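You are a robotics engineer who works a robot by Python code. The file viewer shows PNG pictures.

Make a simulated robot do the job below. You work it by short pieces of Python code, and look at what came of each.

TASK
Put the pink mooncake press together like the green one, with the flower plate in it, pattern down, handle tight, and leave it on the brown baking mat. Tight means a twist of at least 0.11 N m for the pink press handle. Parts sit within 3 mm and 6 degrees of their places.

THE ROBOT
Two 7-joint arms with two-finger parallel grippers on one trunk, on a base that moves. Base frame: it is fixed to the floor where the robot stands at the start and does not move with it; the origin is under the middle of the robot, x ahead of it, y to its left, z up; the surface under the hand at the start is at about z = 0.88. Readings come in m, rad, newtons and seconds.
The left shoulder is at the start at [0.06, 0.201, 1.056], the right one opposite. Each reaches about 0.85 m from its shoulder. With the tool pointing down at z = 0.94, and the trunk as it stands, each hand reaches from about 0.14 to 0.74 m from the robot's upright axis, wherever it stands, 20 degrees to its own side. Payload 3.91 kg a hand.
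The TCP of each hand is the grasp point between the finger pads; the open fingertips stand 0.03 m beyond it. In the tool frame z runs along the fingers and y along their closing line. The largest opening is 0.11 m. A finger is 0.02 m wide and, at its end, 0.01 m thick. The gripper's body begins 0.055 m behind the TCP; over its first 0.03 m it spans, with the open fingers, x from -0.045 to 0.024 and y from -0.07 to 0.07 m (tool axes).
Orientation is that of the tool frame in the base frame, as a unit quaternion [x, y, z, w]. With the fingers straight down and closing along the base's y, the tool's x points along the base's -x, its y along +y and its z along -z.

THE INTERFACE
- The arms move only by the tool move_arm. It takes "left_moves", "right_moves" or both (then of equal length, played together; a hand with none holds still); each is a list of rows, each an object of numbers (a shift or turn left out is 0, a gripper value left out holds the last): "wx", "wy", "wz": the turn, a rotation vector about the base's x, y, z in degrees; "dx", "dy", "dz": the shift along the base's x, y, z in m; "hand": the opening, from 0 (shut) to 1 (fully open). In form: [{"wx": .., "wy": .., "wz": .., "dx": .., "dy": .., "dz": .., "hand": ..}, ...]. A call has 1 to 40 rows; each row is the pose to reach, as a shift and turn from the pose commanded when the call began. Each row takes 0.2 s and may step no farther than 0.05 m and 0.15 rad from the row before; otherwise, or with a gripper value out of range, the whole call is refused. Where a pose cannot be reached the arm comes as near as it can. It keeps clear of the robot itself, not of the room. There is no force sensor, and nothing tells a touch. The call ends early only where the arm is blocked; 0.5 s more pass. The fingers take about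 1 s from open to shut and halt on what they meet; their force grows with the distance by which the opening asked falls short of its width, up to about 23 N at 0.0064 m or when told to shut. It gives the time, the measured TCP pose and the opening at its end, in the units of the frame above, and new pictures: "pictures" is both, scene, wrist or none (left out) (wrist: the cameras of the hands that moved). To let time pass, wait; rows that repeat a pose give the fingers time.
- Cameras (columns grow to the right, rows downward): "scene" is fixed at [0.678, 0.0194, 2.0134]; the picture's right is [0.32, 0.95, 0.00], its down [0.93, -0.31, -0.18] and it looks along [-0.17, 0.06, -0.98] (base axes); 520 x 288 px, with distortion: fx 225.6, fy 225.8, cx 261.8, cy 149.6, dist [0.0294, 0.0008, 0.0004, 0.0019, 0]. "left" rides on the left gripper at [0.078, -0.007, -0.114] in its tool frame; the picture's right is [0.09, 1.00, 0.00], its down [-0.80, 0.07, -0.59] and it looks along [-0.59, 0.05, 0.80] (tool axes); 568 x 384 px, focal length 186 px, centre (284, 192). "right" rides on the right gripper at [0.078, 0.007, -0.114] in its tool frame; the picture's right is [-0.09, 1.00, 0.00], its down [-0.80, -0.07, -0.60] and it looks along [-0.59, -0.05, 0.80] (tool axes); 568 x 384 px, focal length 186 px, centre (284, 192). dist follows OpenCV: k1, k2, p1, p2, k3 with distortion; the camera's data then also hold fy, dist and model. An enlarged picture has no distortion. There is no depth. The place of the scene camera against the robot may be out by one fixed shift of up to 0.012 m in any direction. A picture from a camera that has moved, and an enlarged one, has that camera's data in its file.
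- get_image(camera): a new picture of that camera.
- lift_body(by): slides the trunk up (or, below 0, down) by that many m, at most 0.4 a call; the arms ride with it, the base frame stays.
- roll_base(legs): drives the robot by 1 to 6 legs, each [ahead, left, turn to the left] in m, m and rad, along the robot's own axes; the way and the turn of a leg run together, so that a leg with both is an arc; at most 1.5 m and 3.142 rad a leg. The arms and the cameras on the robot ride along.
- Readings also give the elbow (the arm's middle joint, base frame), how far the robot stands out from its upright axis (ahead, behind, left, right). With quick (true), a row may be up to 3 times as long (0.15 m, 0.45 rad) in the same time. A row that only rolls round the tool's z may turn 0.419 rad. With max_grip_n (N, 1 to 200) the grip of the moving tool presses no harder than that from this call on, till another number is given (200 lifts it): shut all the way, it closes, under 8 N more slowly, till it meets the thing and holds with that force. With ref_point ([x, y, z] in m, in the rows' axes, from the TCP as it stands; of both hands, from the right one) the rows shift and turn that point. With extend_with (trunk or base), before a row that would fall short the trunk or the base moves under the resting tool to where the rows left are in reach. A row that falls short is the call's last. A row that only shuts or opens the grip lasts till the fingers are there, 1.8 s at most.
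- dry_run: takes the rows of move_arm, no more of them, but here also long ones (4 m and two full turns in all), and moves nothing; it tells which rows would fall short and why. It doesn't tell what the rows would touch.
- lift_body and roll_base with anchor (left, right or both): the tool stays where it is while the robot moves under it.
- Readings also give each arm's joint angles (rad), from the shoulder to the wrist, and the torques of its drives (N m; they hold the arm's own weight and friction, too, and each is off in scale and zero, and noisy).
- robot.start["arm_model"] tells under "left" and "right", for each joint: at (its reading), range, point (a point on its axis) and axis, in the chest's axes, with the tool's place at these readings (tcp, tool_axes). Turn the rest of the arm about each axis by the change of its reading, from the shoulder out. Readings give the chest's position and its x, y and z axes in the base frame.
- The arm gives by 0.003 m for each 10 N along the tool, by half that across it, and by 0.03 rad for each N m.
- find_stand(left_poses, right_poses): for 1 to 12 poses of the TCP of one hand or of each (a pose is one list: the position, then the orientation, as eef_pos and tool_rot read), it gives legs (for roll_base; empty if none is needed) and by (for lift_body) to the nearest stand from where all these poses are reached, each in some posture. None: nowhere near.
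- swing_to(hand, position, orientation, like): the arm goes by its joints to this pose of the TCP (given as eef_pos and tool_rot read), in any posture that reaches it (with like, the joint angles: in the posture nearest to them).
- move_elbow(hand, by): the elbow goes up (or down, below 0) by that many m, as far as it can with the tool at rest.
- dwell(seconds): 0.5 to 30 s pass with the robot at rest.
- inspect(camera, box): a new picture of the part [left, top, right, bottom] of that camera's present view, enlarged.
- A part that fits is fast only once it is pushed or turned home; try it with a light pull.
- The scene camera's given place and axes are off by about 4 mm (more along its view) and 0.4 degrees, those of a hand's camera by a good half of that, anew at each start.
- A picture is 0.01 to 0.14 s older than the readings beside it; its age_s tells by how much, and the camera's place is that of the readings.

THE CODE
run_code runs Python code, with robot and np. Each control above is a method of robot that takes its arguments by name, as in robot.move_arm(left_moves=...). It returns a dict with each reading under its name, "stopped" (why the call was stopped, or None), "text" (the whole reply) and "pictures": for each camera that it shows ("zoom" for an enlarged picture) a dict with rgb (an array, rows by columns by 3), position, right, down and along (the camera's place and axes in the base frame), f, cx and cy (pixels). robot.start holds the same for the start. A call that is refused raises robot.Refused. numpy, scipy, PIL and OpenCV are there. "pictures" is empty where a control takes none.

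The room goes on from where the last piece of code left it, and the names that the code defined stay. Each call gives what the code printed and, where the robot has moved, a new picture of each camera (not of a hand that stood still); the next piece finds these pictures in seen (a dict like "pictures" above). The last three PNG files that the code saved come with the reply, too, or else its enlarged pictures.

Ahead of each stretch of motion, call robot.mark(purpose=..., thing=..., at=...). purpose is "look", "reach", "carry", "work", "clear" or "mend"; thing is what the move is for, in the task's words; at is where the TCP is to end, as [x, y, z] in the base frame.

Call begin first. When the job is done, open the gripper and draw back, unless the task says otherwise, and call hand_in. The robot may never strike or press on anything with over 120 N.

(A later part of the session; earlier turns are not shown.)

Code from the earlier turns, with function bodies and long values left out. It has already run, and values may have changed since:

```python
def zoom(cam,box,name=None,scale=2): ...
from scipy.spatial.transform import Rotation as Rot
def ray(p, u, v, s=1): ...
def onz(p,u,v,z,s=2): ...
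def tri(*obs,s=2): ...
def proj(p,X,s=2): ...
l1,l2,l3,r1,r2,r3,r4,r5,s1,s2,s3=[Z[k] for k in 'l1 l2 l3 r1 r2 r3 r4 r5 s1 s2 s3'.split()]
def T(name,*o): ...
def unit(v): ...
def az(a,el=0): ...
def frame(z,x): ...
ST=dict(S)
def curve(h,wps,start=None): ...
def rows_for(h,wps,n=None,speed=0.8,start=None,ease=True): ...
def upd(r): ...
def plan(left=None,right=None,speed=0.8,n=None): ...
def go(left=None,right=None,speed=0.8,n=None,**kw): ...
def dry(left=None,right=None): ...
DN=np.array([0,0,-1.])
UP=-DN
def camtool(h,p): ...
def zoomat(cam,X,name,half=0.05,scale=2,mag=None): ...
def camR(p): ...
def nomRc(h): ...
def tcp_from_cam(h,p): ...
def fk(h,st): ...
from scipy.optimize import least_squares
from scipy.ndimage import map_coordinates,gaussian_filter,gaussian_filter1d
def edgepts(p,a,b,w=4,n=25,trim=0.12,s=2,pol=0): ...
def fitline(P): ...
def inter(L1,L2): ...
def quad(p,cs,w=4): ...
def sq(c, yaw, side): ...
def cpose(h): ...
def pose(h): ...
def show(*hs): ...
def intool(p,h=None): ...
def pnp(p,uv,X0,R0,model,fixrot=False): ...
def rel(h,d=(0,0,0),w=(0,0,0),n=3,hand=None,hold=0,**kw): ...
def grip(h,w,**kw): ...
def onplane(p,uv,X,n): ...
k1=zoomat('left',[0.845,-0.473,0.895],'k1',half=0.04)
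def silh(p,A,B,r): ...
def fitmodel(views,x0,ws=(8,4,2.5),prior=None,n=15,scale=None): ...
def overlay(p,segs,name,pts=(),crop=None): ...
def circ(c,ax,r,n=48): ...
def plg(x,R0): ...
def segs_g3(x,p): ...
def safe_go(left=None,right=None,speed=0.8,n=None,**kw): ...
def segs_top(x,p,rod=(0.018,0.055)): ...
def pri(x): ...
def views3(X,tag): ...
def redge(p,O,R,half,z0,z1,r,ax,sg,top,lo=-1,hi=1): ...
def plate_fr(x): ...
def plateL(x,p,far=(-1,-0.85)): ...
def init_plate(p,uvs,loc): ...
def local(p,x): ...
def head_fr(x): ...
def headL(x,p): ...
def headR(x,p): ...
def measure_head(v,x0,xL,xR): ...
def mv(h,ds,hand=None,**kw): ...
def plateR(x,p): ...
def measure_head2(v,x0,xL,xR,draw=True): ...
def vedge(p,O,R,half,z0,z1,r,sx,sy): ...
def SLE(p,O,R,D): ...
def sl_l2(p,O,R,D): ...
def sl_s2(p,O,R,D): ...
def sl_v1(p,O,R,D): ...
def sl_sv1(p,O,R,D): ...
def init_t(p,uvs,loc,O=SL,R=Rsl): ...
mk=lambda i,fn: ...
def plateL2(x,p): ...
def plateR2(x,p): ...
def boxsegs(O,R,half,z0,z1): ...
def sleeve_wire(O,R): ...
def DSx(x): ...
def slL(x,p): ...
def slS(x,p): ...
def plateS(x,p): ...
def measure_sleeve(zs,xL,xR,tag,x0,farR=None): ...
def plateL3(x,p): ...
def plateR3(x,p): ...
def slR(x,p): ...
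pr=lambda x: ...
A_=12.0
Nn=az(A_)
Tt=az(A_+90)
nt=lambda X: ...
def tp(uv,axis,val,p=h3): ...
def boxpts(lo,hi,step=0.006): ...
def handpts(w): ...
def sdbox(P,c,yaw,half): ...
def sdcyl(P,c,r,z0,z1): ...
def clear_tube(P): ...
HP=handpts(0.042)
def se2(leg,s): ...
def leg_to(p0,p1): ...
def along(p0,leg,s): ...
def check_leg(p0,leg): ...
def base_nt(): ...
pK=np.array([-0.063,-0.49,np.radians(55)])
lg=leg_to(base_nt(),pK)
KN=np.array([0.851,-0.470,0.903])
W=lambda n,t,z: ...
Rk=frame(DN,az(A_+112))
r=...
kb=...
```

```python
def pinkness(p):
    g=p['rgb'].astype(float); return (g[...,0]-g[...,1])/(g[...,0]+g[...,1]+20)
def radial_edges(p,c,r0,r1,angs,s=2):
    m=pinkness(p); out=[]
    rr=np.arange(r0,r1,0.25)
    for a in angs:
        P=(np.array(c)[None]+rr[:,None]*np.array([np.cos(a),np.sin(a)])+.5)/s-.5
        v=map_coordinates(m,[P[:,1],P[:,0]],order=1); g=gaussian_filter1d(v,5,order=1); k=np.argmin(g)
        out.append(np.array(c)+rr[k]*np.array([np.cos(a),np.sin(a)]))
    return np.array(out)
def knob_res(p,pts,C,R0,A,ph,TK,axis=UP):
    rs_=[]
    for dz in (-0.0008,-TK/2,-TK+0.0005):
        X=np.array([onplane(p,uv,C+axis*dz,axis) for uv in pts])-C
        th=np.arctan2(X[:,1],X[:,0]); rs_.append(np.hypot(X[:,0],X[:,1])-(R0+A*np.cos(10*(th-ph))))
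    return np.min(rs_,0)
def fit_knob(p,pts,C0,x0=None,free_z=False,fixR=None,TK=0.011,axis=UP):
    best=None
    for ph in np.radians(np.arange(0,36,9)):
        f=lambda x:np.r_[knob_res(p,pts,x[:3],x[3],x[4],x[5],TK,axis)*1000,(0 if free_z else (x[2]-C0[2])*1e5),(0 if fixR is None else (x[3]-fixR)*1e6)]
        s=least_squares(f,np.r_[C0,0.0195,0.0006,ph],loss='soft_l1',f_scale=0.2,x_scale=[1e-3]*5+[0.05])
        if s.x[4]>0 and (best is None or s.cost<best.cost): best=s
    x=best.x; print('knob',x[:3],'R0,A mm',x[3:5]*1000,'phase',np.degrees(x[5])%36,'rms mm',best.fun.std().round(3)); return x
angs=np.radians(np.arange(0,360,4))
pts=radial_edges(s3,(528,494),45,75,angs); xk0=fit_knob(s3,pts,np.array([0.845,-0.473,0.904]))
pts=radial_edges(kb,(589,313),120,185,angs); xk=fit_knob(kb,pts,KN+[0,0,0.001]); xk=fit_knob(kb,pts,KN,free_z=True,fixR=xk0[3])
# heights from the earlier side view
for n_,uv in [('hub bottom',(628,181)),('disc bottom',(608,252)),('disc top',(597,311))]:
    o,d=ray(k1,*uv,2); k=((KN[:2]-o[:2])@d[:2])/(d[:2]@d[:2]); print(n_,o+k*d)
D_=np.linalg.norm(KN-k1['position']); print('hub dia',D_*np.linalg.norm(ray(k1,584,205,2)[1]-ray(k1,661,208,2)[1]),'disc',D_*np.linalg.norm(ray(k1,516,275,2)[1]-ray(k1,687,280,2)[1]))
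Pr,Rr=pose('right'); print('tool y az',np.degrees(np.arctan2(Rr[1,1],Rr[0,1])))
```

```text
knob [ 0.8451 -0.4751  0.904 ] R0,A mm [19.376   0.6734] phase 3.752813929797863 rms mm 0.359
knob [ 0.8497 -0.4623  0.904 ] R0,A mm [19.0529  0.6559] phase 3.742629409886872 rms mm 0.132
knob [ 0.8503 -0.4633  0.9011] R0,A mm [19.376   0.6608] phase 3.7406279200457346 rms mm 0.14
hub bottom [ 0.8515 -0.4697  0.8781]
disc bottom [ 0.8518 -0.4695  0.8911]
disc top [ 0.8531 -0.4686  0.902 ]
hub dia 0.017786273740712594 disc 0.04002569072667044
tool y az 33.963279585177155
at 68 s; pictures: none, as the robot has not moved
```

```python
KC=np.array([0.8500,-0.4628,0.9025]); Rk=frame(DN,az(111.7))
Tk=KC-Rk@np.array([0,0.0006,0.0165])
r=safe_go(right=[(Tk+[0,0,0.02],Rk,None),(Tk,Rk,None)],n=6)
kc=zoomat('right',KC,'kc',half=0.04)
def knob_in_tool(p,z0=0.0165,free_z=True):
    q=intool(p,'right'); c=proj(q,[0,0,z0+0.003]); rad=np.linalg.norm(proj(q,[0,0.0195,z0])-proj(q,[0,0,z0]))
    A2=np.radians(np.r_[np.arange(25,146,3),np.arange(205,326,3)])
    pts=radial_edges(p,c,rad*0.7,rad*1.3,A2); x=fit_knob(q,pts,np.array([0,0,z0]),free_z=free_z,fixR=0.01935,axis=DN); return x,pts
xk,pts=knob_in_tool(kc)
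```

```text
rows 6 t 70.1
right [ 0.8488 -0.4637  0.9189] z [-0.0027 -0.002  -1.    ] x [-0.3724  0.9281 -0.0008] w 0.0642 
   read-cam [ 0.264   2.6242 -0.1883] fk-cam [ 0.3316  0.2114 -1.1297] 
   q [0.679, 0.908, -1.038, 0.834, 0.684, 1.346, 1.007] tq [-4.78, -18.96, -2.03, -4.5, 0.03, 0.09, 0.17]
knob [-0.0003  0.0008  0.0149] R0,A mm [19.35    0.7265] phase 35.91017572323153 rms mm 0.337
at 70 s; pictures: scene, right, kc.png
```

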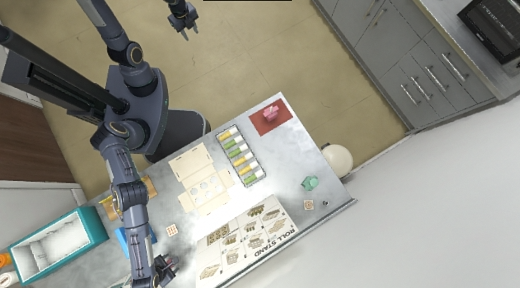

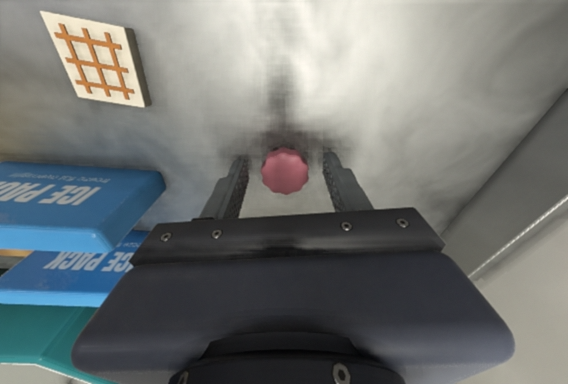

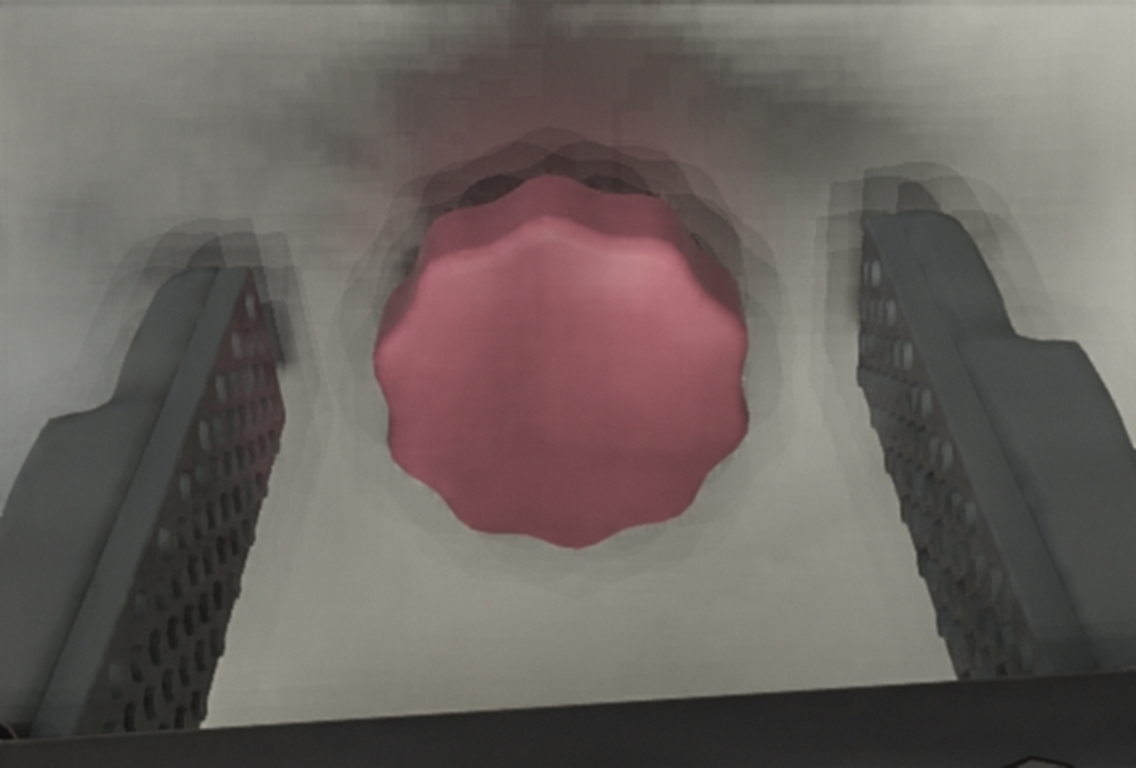

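```python
grip('right',0)
kd=zoomat('right',KC,'kd',half=0.04); xk,pts=knob_in_tool(kd)
def RB(x,y,z):
    bx,by,th=ST['robot x, y, heading']; return np.array([bx+x*np.cos(th)-y*np.sin(th),by+x*np.sin(th)+y*np.cos(th),z])
hd=np.degrees(ST['robot x, y, heading'][2]); Pr,Rr=pose('right')
if 0.035<ST['right_width']<0.041:
    robot.mark(purpose='carry',thing='pink press handle',at=[0.33,0.193,1.035])
    r=safe_go(right=[(Pr+[-0.004,0.002,0.06],Rr,None),(W(0.62,-0.60,1.06),frame(DN,az(A_+130)),None),(RB(0.38,-0.19,1.10),frame(DN,az(hd+195)),None)],speed=0.9)
    ke=zoomat('right',pose('right')[0]+[0,0,-0.018],'ke',half=0.04); xk,pts=knob_in_tool(ke)
```

```text
right width 0.0359 t 71.1
knob [-0.0006  0.0007  0.0151] R0,A mm [19.35    0.7077] phase 35.71539320290929 rms mm 0.138
rows 23 t 76.7
right [ 0.372  -0.2154  1.0979] z [-0.0019 -0.0012 -1.    ] x [-0.1259 -0.992   0.0014] w 0.0359 
   read-cam [-0.6542 -0.0589 -1.0761] fk-cam [ 0.388  -1.1633  1.2284] 
   q [-0.829, 0.136, -0.609, 1.803, -0.269, 1.319, 0.045] tq [-2.81, -4.98, 2.89, -5.79, 0.08, 0.13, 0.09]
knob [-0.0013  0.0007  0.0158] R0,A mm [19.35    0.7605] phase 0.04696437619043053 rms mm 0.098
at 77 s; pictures: scene, right, kd.png, ke.png
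```

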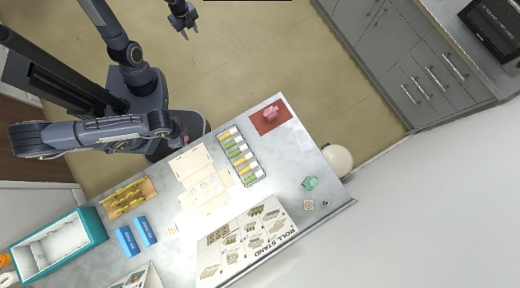

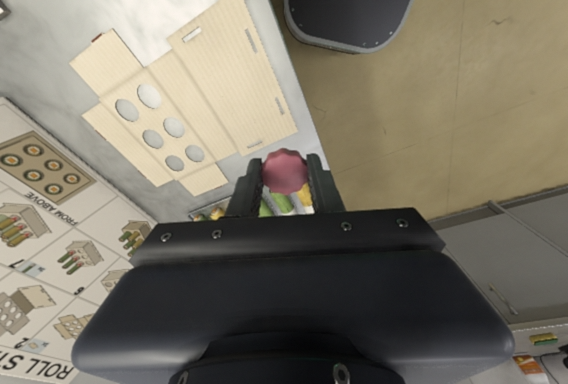

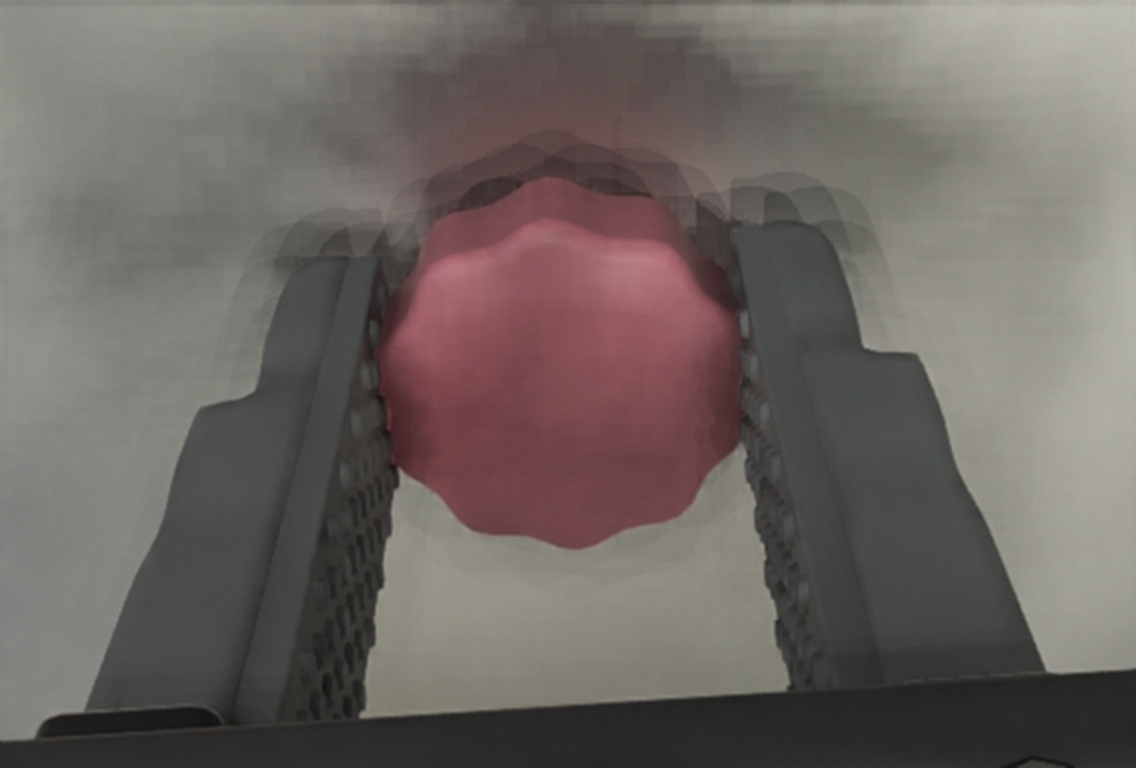

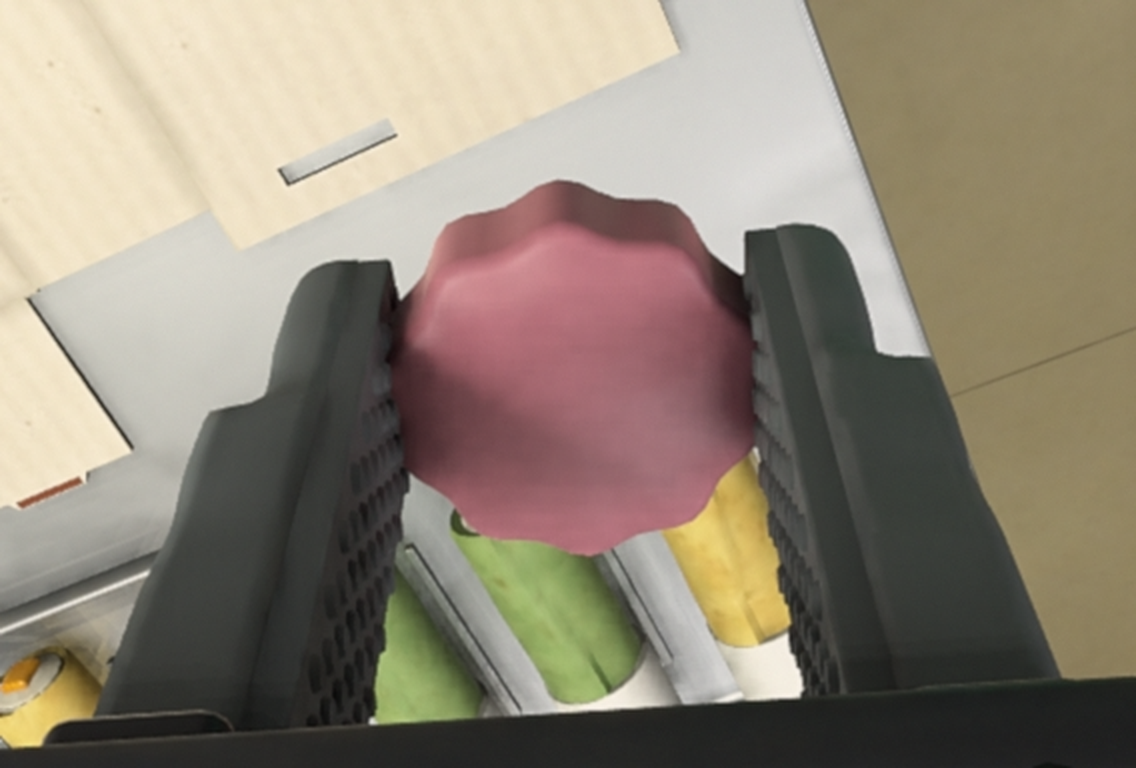

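```python
pC=np.array([0.24,0.55,np.radians(-85)]); lg=leg_to(base_nt(),pC); print(lg); print(check_leg(base_nt(),lg).min(0))
r=upd(robot.roll_base(legs=[[float(k) for k in lg]])); print({k:v for k,v in r.items() if k not in('pictures','text') and 'left' not in k and 'right' not in k}); print(base_nt()); show()
```

```text
[ 0.0249  1.4174 -2.4611]
[0.0296 0.0361 0.0854]
{'stopped': None, 'time_s': 84.0, 'robot x, y, heading': [0.1024, 0.6066, -1.249], 'stands out': [0.427, 0.287, 0.364, 0.35], 'chest position': [0.1032, 0.6058, 1.057], 'chest axes': [[0.3159, -0.9488, -0.001], [0.9488, 0.3159, -0.0001], [0.0004, -0.001, 1.0]], 'cut short': 'leg 1'}
[ 0.2263  0.5721 -1.4584]
left [0.4892 0.356  1.1087] z [ 0.0025 -0.0053 -1.    ] x [ 0.4473  0.8944 -0.0036] w 0.0446 
   read-cam [ 1.448 -0.003 -0.618] fk-cam [1.1602 2.9799 1.5352] 
   q [1.292, -0.077, 1.246, 1.805, -0.286, 1.349, -0.771] tq [-2.49, -5.4, 1.92, -5.82, -0.11, 0.07, 0.03]
right [0.0387 0.1835 1.0975] z [ 0.0032  0.0046 -1.    ] x [-0.5463  0.8376  0.0021] w 0.0359 
   read-cam [-0.2124  1.2299  0.8998] fk-cam [-1.0184  3.719   2.4596] 
   q [-0.831, 0.136, -0.609, 1.803, -0.271, 1.319, 0.045] tq [-3.06, -4.3, 2.95, -5.91, 0.13, 0.14, 0.1]
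at 84 s; pictures: scene, right, left
```

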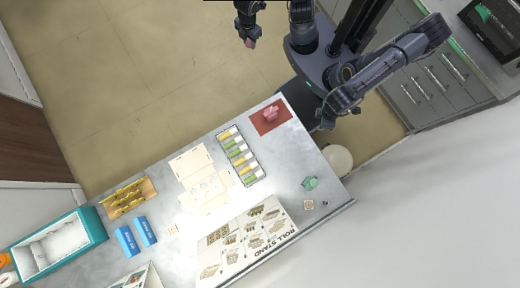

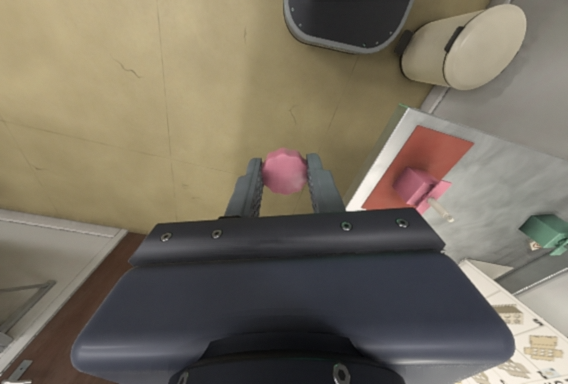

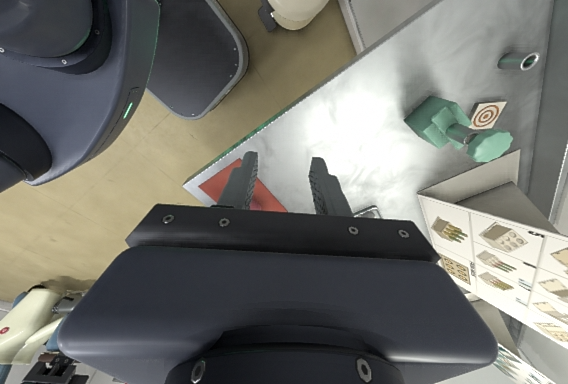

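```python
TB=W(0.872,0.119,0.914)
u1=zoomat('left',TB+[0,0,-0.015],'u1',half=0.04); u2=zoomat('left',W(0.755,0.10,0.95),'u2',half=0.08)
print(proj(u1,TB),proj(u2,W(0.755,0.10,1.015)))
tilt=np.radians(12); back=153
zt_=-np.sin(tilt)*az(A_+back)+np.cos(tilt)*DN; Rtb=frame(zt_,az(A_+back)); Ttb=TB+[0,0,-0.011]-0.022*zt_
L=[(W(0.72,0.20,1.11),frame(DN,az(A_+120)),0.042),(Ttb+[0,0,0.15]-0.012*Nn+0.008*Tt,Rtb,0.042),(Ttb+[0,0,0.05],Rtb,0.042)]
def path_clear(h,wps,HP,fn):
    Lc,fp,fr,p0,R0=curve(h,wps); out=[]
    for s in np.linspace(0,Lc[-1],25):
        P=HP@fr(s).as_matrix().T+fp(s); out.append(fn(np.c_[P@Nn,P@Tt,P[:,2]-0.879]))
    return np.array(out)
print(path_clear('left',L+[(Ttb,Rtb,None)],HP,clear_tube).T.round(3))
dry(left=L+[(Ttb,Rtb,None)])
```

```text
[705.2274 391.7512] [855.4172 509.9283]
[[0.206 0.199 0.189 0.18  0.17  0.16  0.15  0.141 0.132 0.124 0.117 0.111 0.104 0.091 0.075 0.063 0.057 0.053 0.058 0.065 0.067 0.061 0.039 0.031
  0.024]
 [0.302 0.3   0.292 0.281 0.269 0.258 0.246 0.234 0.218 0.202 0.185 0.169 0.153 0.137 0.119 0.097 0.076 0.056 0.042 0.036 0.031 0.027 0.024 0.024
  0.024]
 [0.199 0.199 0.199 0.199 0.199 0.2   0.2   0.2   0.2   0.2   0.2   0.2   0.2   0.2   0.198 0.194 0.189 0.182 0.174 0.165 0.147 0.114 0.077 0.044
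  0.013]]
every row is in reach
at 84 s; pictures: scene, u1.png, u2.png
```

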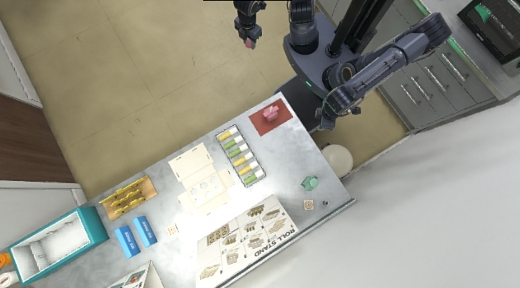

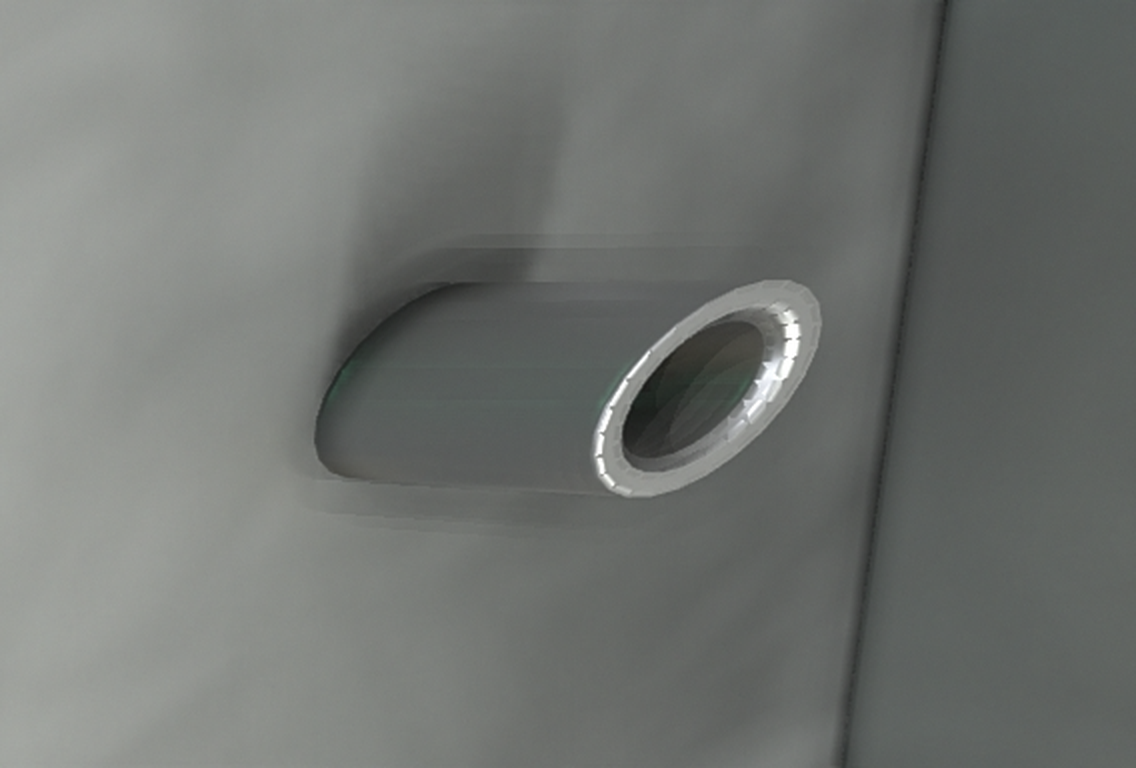

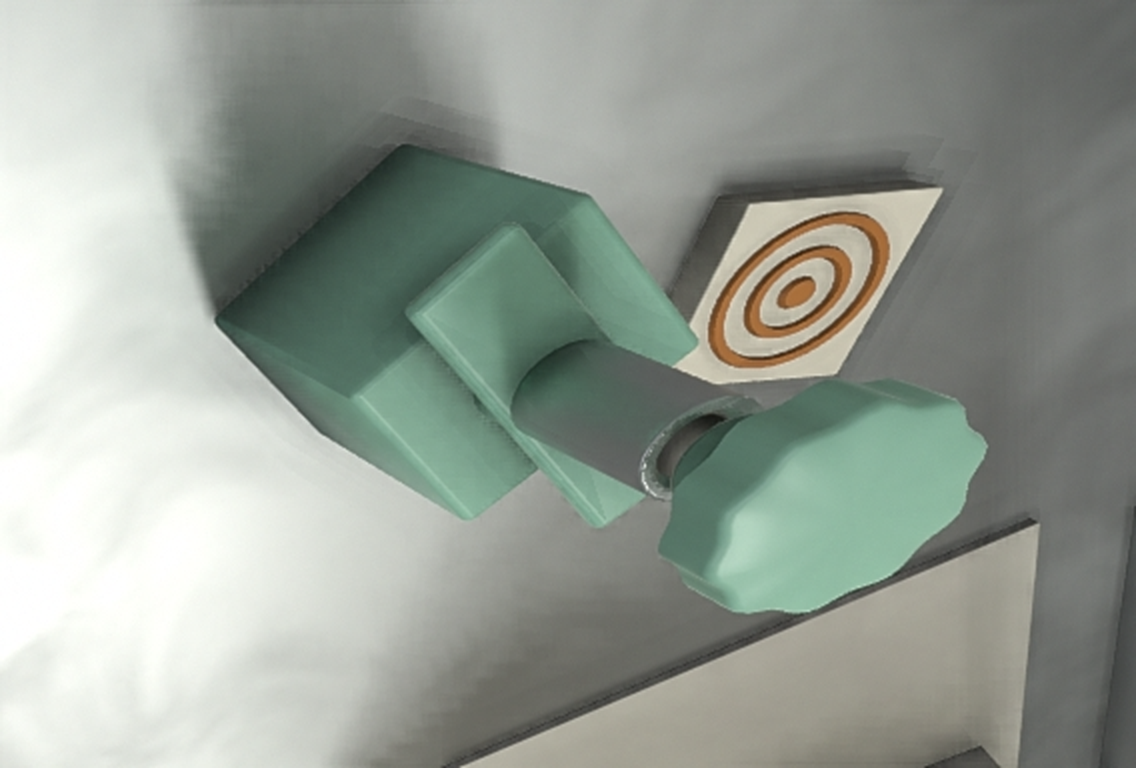

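```python
robot.mark(purpose='reach',thing='metal tube of the pink press',at=Ttb.tolist())
r=safe_go(left=L,speed=0.75)
u3=zoomat('left',TB+[0,0,-0.01],'u3',half=0.04)
```

```text
rows 22 t 88.7
left [0.8257 0.2999 0.9748] z [ 0.2002 -0.0528 -0.9783] x [-0.9444  0.2554 -0.2071] w 0.0414 
   read-cam [-1.4161 -1.0126 -1.7334] fk-cam [-2.638   1.4296  0.0538] 
   q [0.935, 0.764, 0.744, 1.0, -0.962, 1.264, 0.719] tq [-4.21, -20.12, 3.89, -4.04, -0.12, -0.2, 0.02]
at 89 s; pictures: scene, left, u3.png
```

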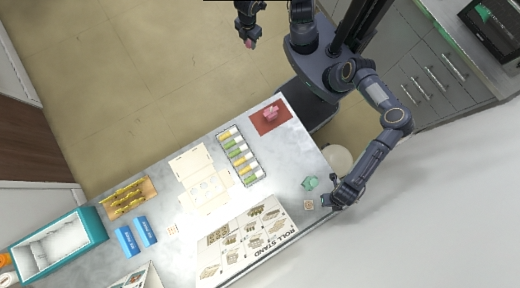

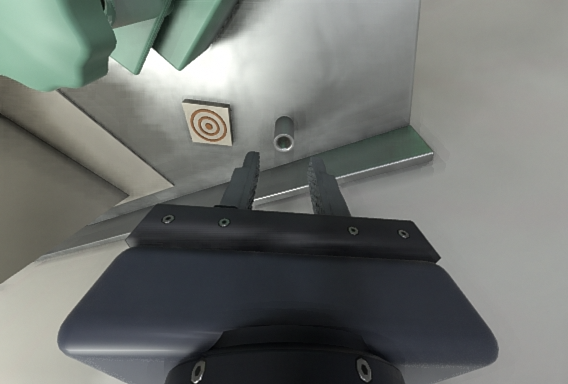

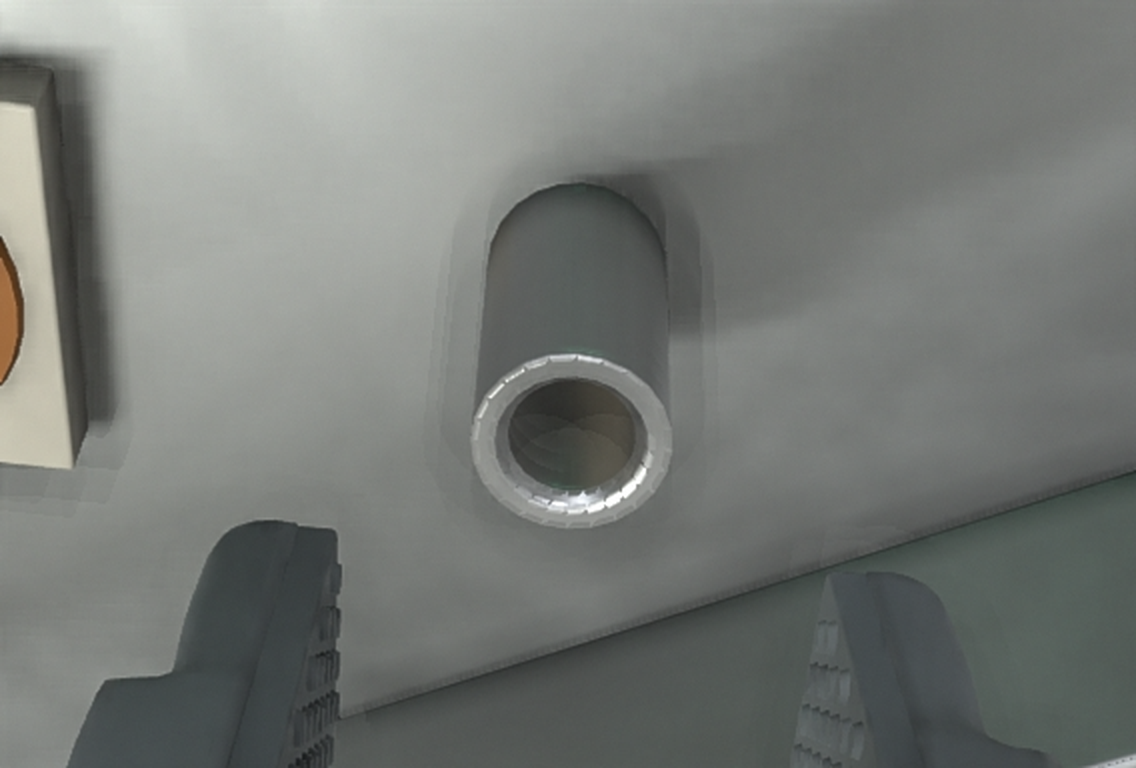

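```python
def circle_fit(p,uvs,C0,axis,r=None):
    def f(x):
        C=x[:3]; X=np.array([onplane(p,uv,C,axis) for uv in uvs])-C
        return np.r_[(np.linalg.norm(X,axis=1)-x[3])*1000,((x[3]-r)*1e6 if r else (x[:3]-C0)@axis*1e6)]
    s=least_squares(f,np.r_[C0,r or 0.01],x_scale=1e-3); return s.x,s.fun.std()
print(circle_fit(u3,[(471,440),(672,440),(572,353),(572,529),(501,379),(643,379),(500,503),(644,503)],TB,UP))
xt,_=circle_fit(u3,[(471,440),(672,440),(572,353),(572,529),(501,379),(643,379),(500,503),(644,503)],TB,UP,r=0.01); print(xt)
TB1=onz(u3,572,442,0.914); Ttb=TB1+[0,0,-0.011]-0.022*zt_; print(TB1,Ttb)
r=safe_go(left=[(Ttb,Rtb,None)],n=6)
u4=zoomat('left',TB1+[0,0,-0.012],'u4',half=0.035)
Pl,Rl=pose('left'); print(proj(u4,TB1))
```

```text
(array([0.8291, 0.2979, 0.914 , 0.0103]), np.float64(0.0699512325936925))
[0.826  0.2986 0.9188 0.01  ]
[0.8288 0.298  0.914 ] [0.8243 0.2992 0.9245]
rows 6 t 90.2
left [0.8238 0.2986 0.9244] z [ 0.2006 -0.0538 -0.9782] x [-0.9442  0.2555 -0.2077] w 0.0414 
   read-cam [ 0.4549  1.1012 -0.1863] fk-cam [-1.7152  0.7002  0.7673] 
   q [0.956, 0.827, 0.728, 1.051, -1.007, 1.169, 0.764] tq [-5.04, -19.82, 4.05, -4.37, -0.17, -0.18, -0.02]
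[566.8585 478.4795]
at 90 s; pictures: scene, left, u4.png
```

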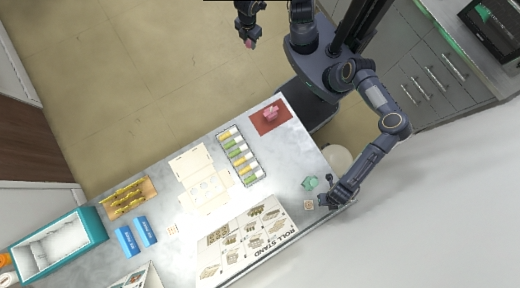

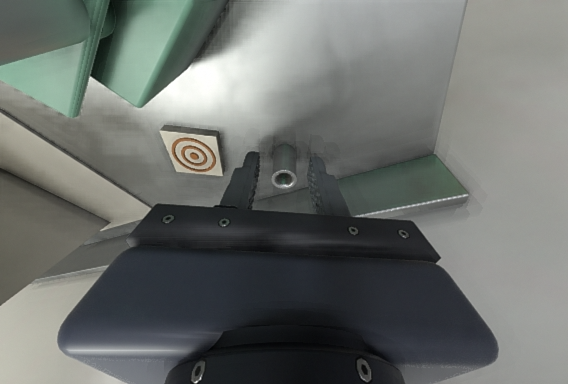

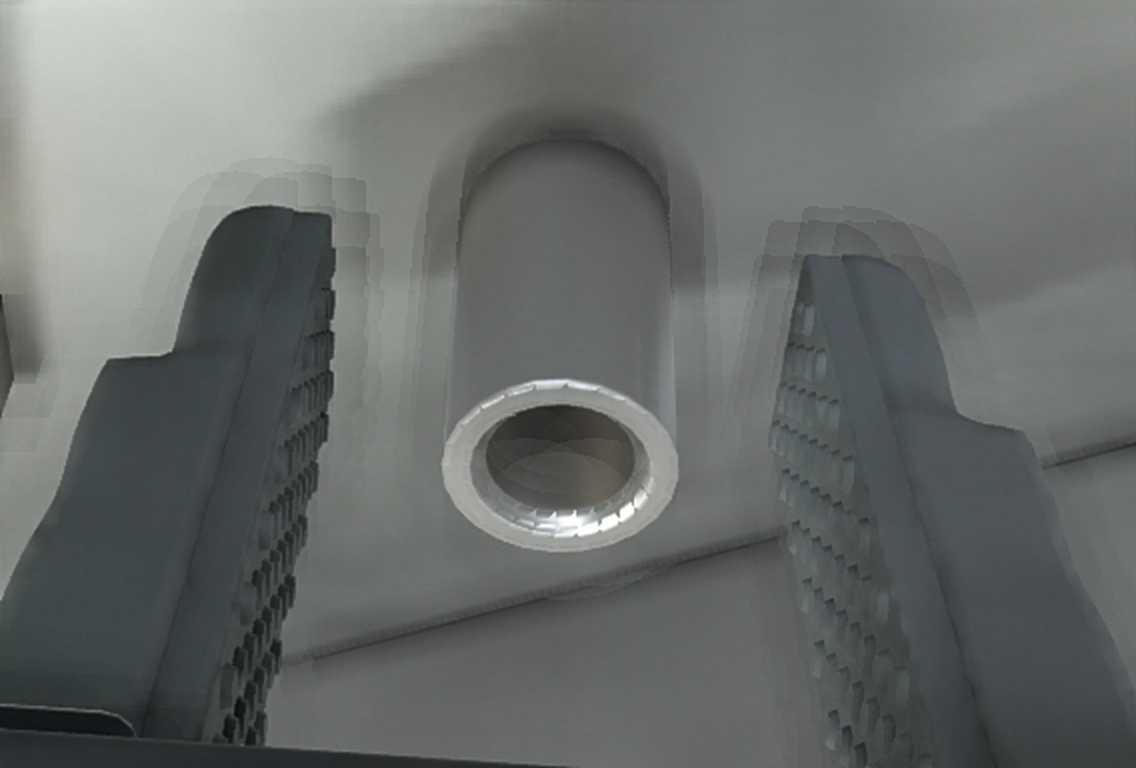

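```python
grip('left',0)
u5=zoomat('left',TB1+[0,0,-0.012],'u5',half=0.035)
Pl,Rl=pose('left'); ax_t=Rl.T@UP
Ct=Rl.T@(onz(u5,561,465,0.914)-Pl); print('tube top in tool',Ct,ax_t)
RT=np.array([0.3295,0.1930,1.0045])
Rg=Rot.from_euler('z',12,degrees=True).as_matrix()@Rl
Tg=RT+[0,0,0.035+0.025]-Rg@Ct
robot.mark(purpose='carry',thing='metal tube of the pink press',at=(Tg-[0,0,0.077]).tolist())
L=[(Pl+[-0.004,0.003,0.07],Rl,None),(Pl-0.035*Nn+0.04*Tt+[0,0,0.185],Rl,None),(W(0.62,0.17,1.125),Rg,None),(Tg+0.03*Nn+[0,0,0.015],Rg,None),(Tg,Rg,None)]
HPt=np.vstack([handpts(0.02),Ct+boxpts((-.01,-.01,0),(.01,.01,0.036))])
print(path_clear('left',L,HPt,clear_tube).T.round(3)[:2])
if 0.016<ST['left_width']<0.022:
    r=safe_go(left=L,speed=0.7)
    y1=zoomat('left',RT+[0,0,0.0],'y1',half=0.055); y2=zoomat('right',RT+[0,0,0.0],'y2',half=0.055); y3=zoomat('scene',RT+[0,0,-0.03],'y3',mag=8)
```

```text
left width 0.019 t 91.6
tube top in tool [-0.001   0.0001  0.0107] [-0.2058  0.0013 -0.9786]
[[0.024 0.029 0.033 0.05  0.064 0.072 0.08  0.082 0.075 0.068 0.066 0.07  0.079 0.097 0.118 0.139 0.161 0.184 0.207 0.23  0.254 0.279 0.304 0.329
  0.352]
 [0.024 0.024 0.026 0.028 0.033 0.039 0.049 0.06  0.079 0.105 0.136 0.168 0.202 0.235 0.266 0.294 0.322 0.35  0.378 0.406 0.433 0.46  0.487 0.513
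  0.538]]
rows 26 t 97.8
left [0.3264 0.1939 1.0731] z [ 0.207  -0.0135 -0.9783] x [-0.9772  0.0463 -0.2074] w 0.019 
   read-cam [ 0.2503  0.2643 -0.5288] fk-cam [-0.908   2.1511  0.4751] 
   q [0.045, 0.672, 0.88, 1.532, -0.923, 1.597, 2.182] tq [-4.73, -13.9, 4.27, -4.29, -0.14, 0.09, -0.07]
at 98 s; pictures: scene, left, y1.png, y2.png, y3.png
```

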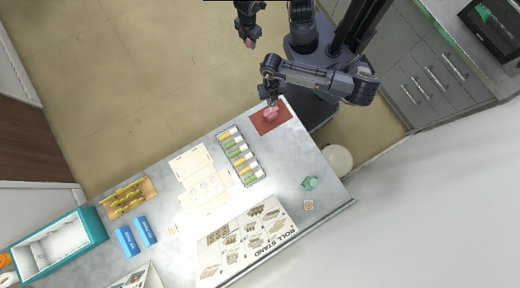

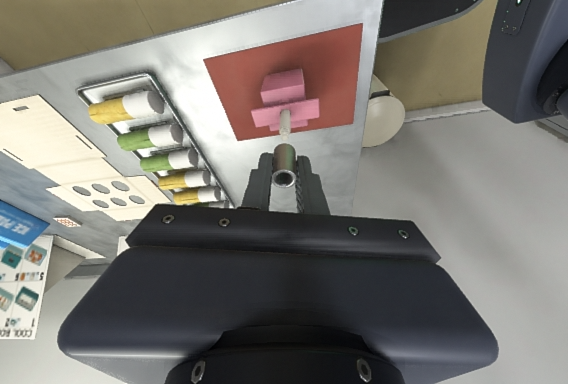

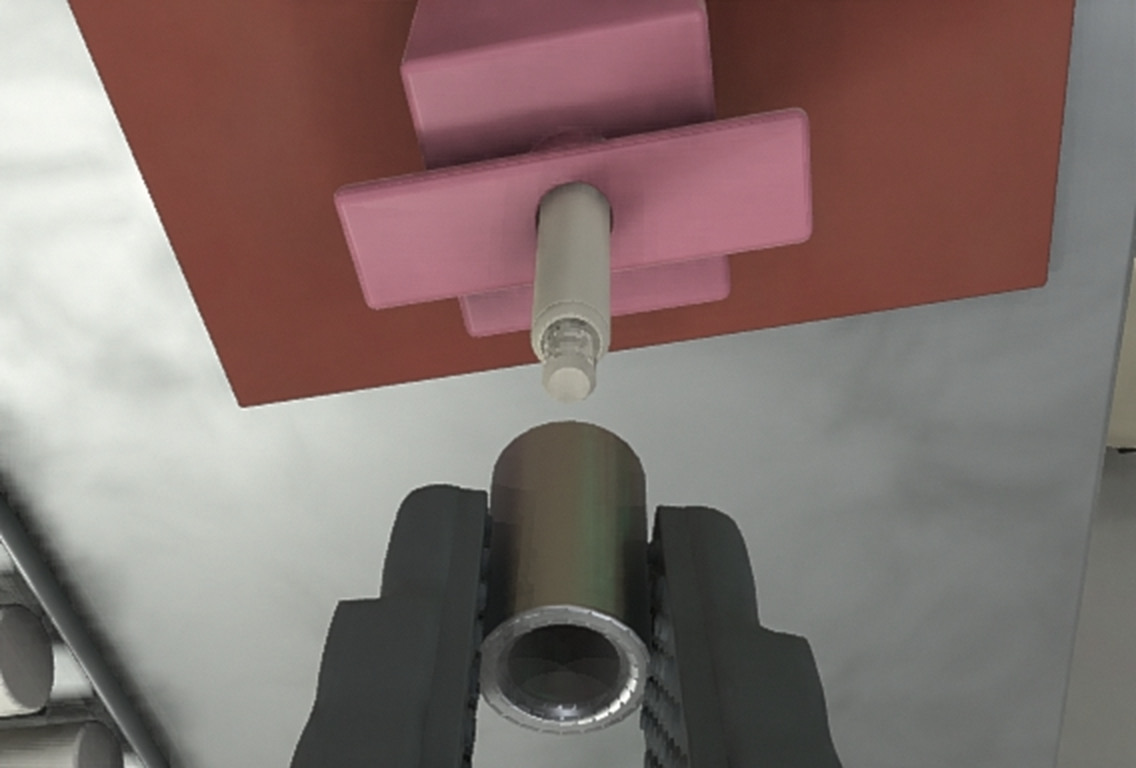

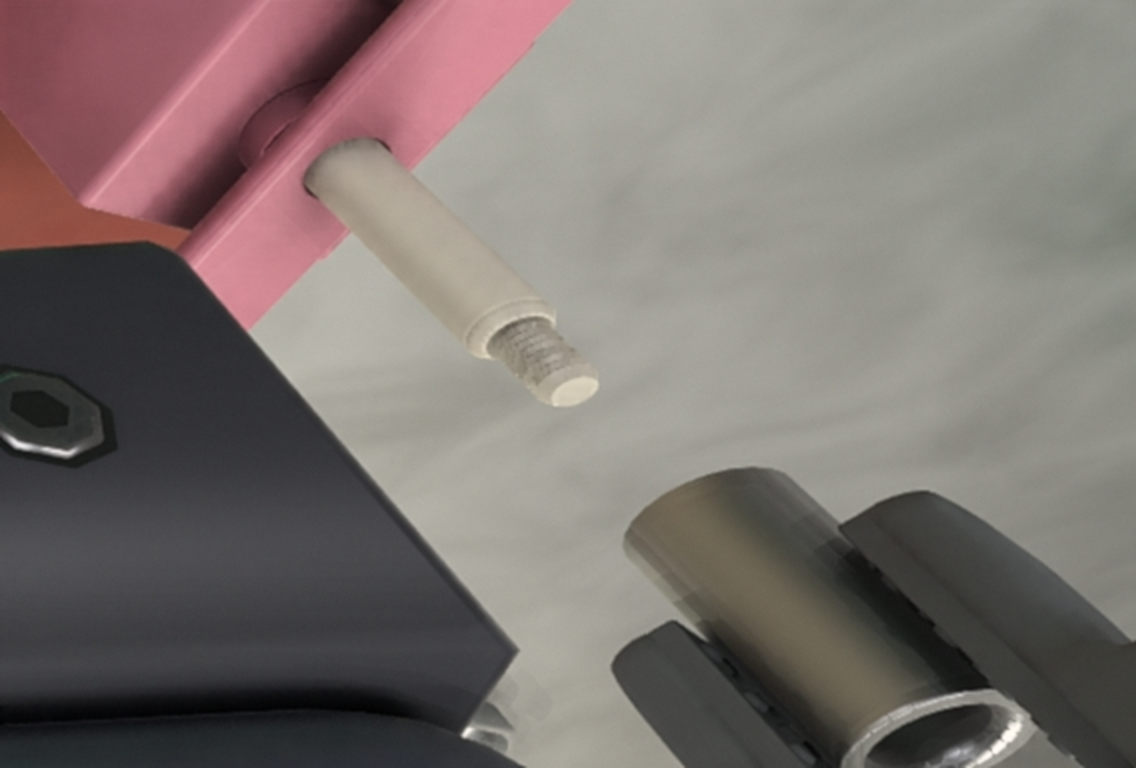

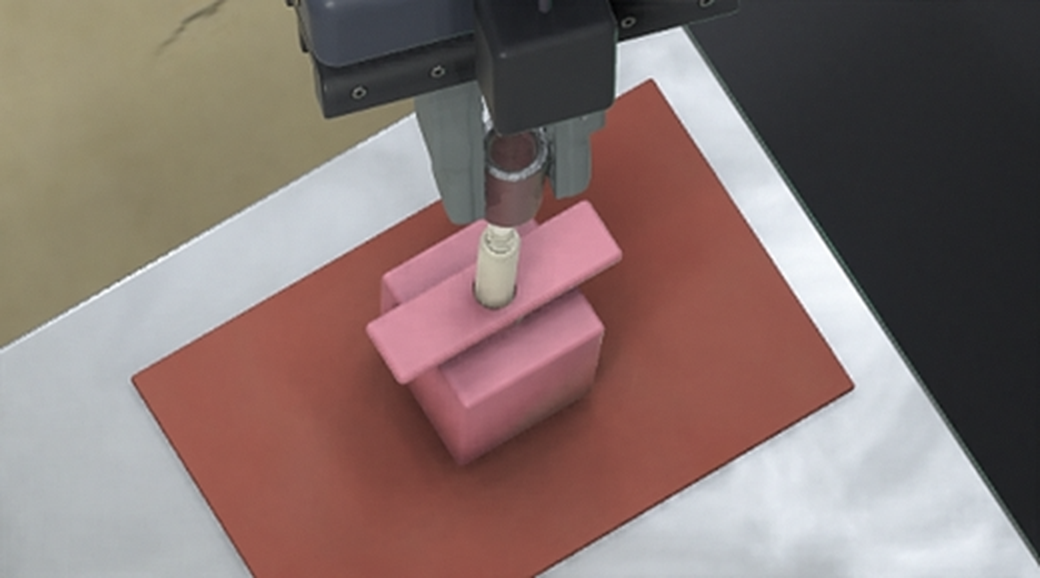

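```python
y2b=zoomat('right',RT+[0,0,0.03],'y2b',half=0.055); y1b=zoomat('left',RT+[0,0,0.022],'y1b',half=0.04)
def shifted(p,X,uv):
    """move the camera across its line of sight so that X projects to uv"""
    o,d=ray(p,*uv,2); e=(X-o)-d*((X-o)@d); q=dict(p); q['position']=o+e; return q,e
def shift_by(p,e): q=dict(p); q['position']=np.array(p['position'])+e; return q
Xr,e=tri((y1,570,381),(y2,574,391)); print('tip by hands',Xr,e); Xr=onz(y1,570,381,1.0045); print(Xr)
_,e1_=shifted(y1,Xr,(570,381)); _,e2_=shifted(y2,Xr,(574,391)); Xh=onz(y1,574.5,216,0.9515); print('hole',Xh); _,e3_=shifted(y3,Xh,(495.5,287)); print(e1_,e2_,e3_)
A1,B1,C1=shift_by(y1b,e1_),shift_by(y2b,e2_),shift_by(y3,e3_)
def arc(p,C,ax,r,near,span=70,n=6):
    v=p['position']-C; v=unit(v-ax*(v@ax))*(1 if near else -1); w=np.cross(ax,v); a=np.radians(np.linspace(-span,span,n+1))
    out=[]
    for m_ in (a[1:]+a[:-1])/2:
        c=C+r*(np.cos(m_)*v+np.sin(m_)*w); t=-np.sin(m_)*v+np.cos(m_)*w; out.append((c-t*r*0.08,c+t*r*0.08))
    return out
def tube_segs(x,p,z0=0.002,z1=0.013,top=True):
    C=Xr+x[:3]; ax=unit([x[3],x[4],1]); r=x[5]
    s=silh(p,C+ax*z0,C+ax*z1,r)+arc(p,C,ax,r,True)
    if top: s+=arc(p,C+ax*x[6],ax,r,False,span=45,n=4)
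    return s
xt=fitmodel([(A1,tube_segs),(B1,tube_segs),(C1,lambda x,p:tube_segs(x,p,0.002,0.02,False))],np.r_[0,0,0.025,0,0,0.0102,0.035],ws=(16,10,6,3),n=7,prior=lambda x:np.r_[x[3:5]/0.003])
print('tube bottom - tip (n,t,z mm)',nt(xt[:3]*1000),'tilt',np.degrees(xt[3:5]),xt[5:]*1000)
rod=lambda p:silh(p,Xh,Xr-[0,0,0.013],0.006)
overlay(A1,tube_segs(xt,A1)+rod(A1),'ov0',[Xr]); overlay(B1,tube_segs(xt,B1)+rod(B1),'ov1',[Xr]); overlay(C1,tube_segs(xt,C1,0.002,0.02)+rod(C1),'ov2',[Xr])
```

```text
tip by hands [0.3267 0.1933 1.0076] [0.0002 0.0002]
[0.3286 0.1931 1.0045]
hole [0.3297 0.1929 0.9515]
[-0.  0.  0.] [-0.0009  0.0001 -0.0015] [ 0.0099  0.0057 -0.0025]
fit rms px 1.94
tube bottom - tip (n,t,z mm) [ 1.325  0.106 23.85 ] tilt [-2.2244 -1.6326] [10.2277 33.242 ]
at 98 s; pictures: ov0.png, ov1.png, ov2.png
```

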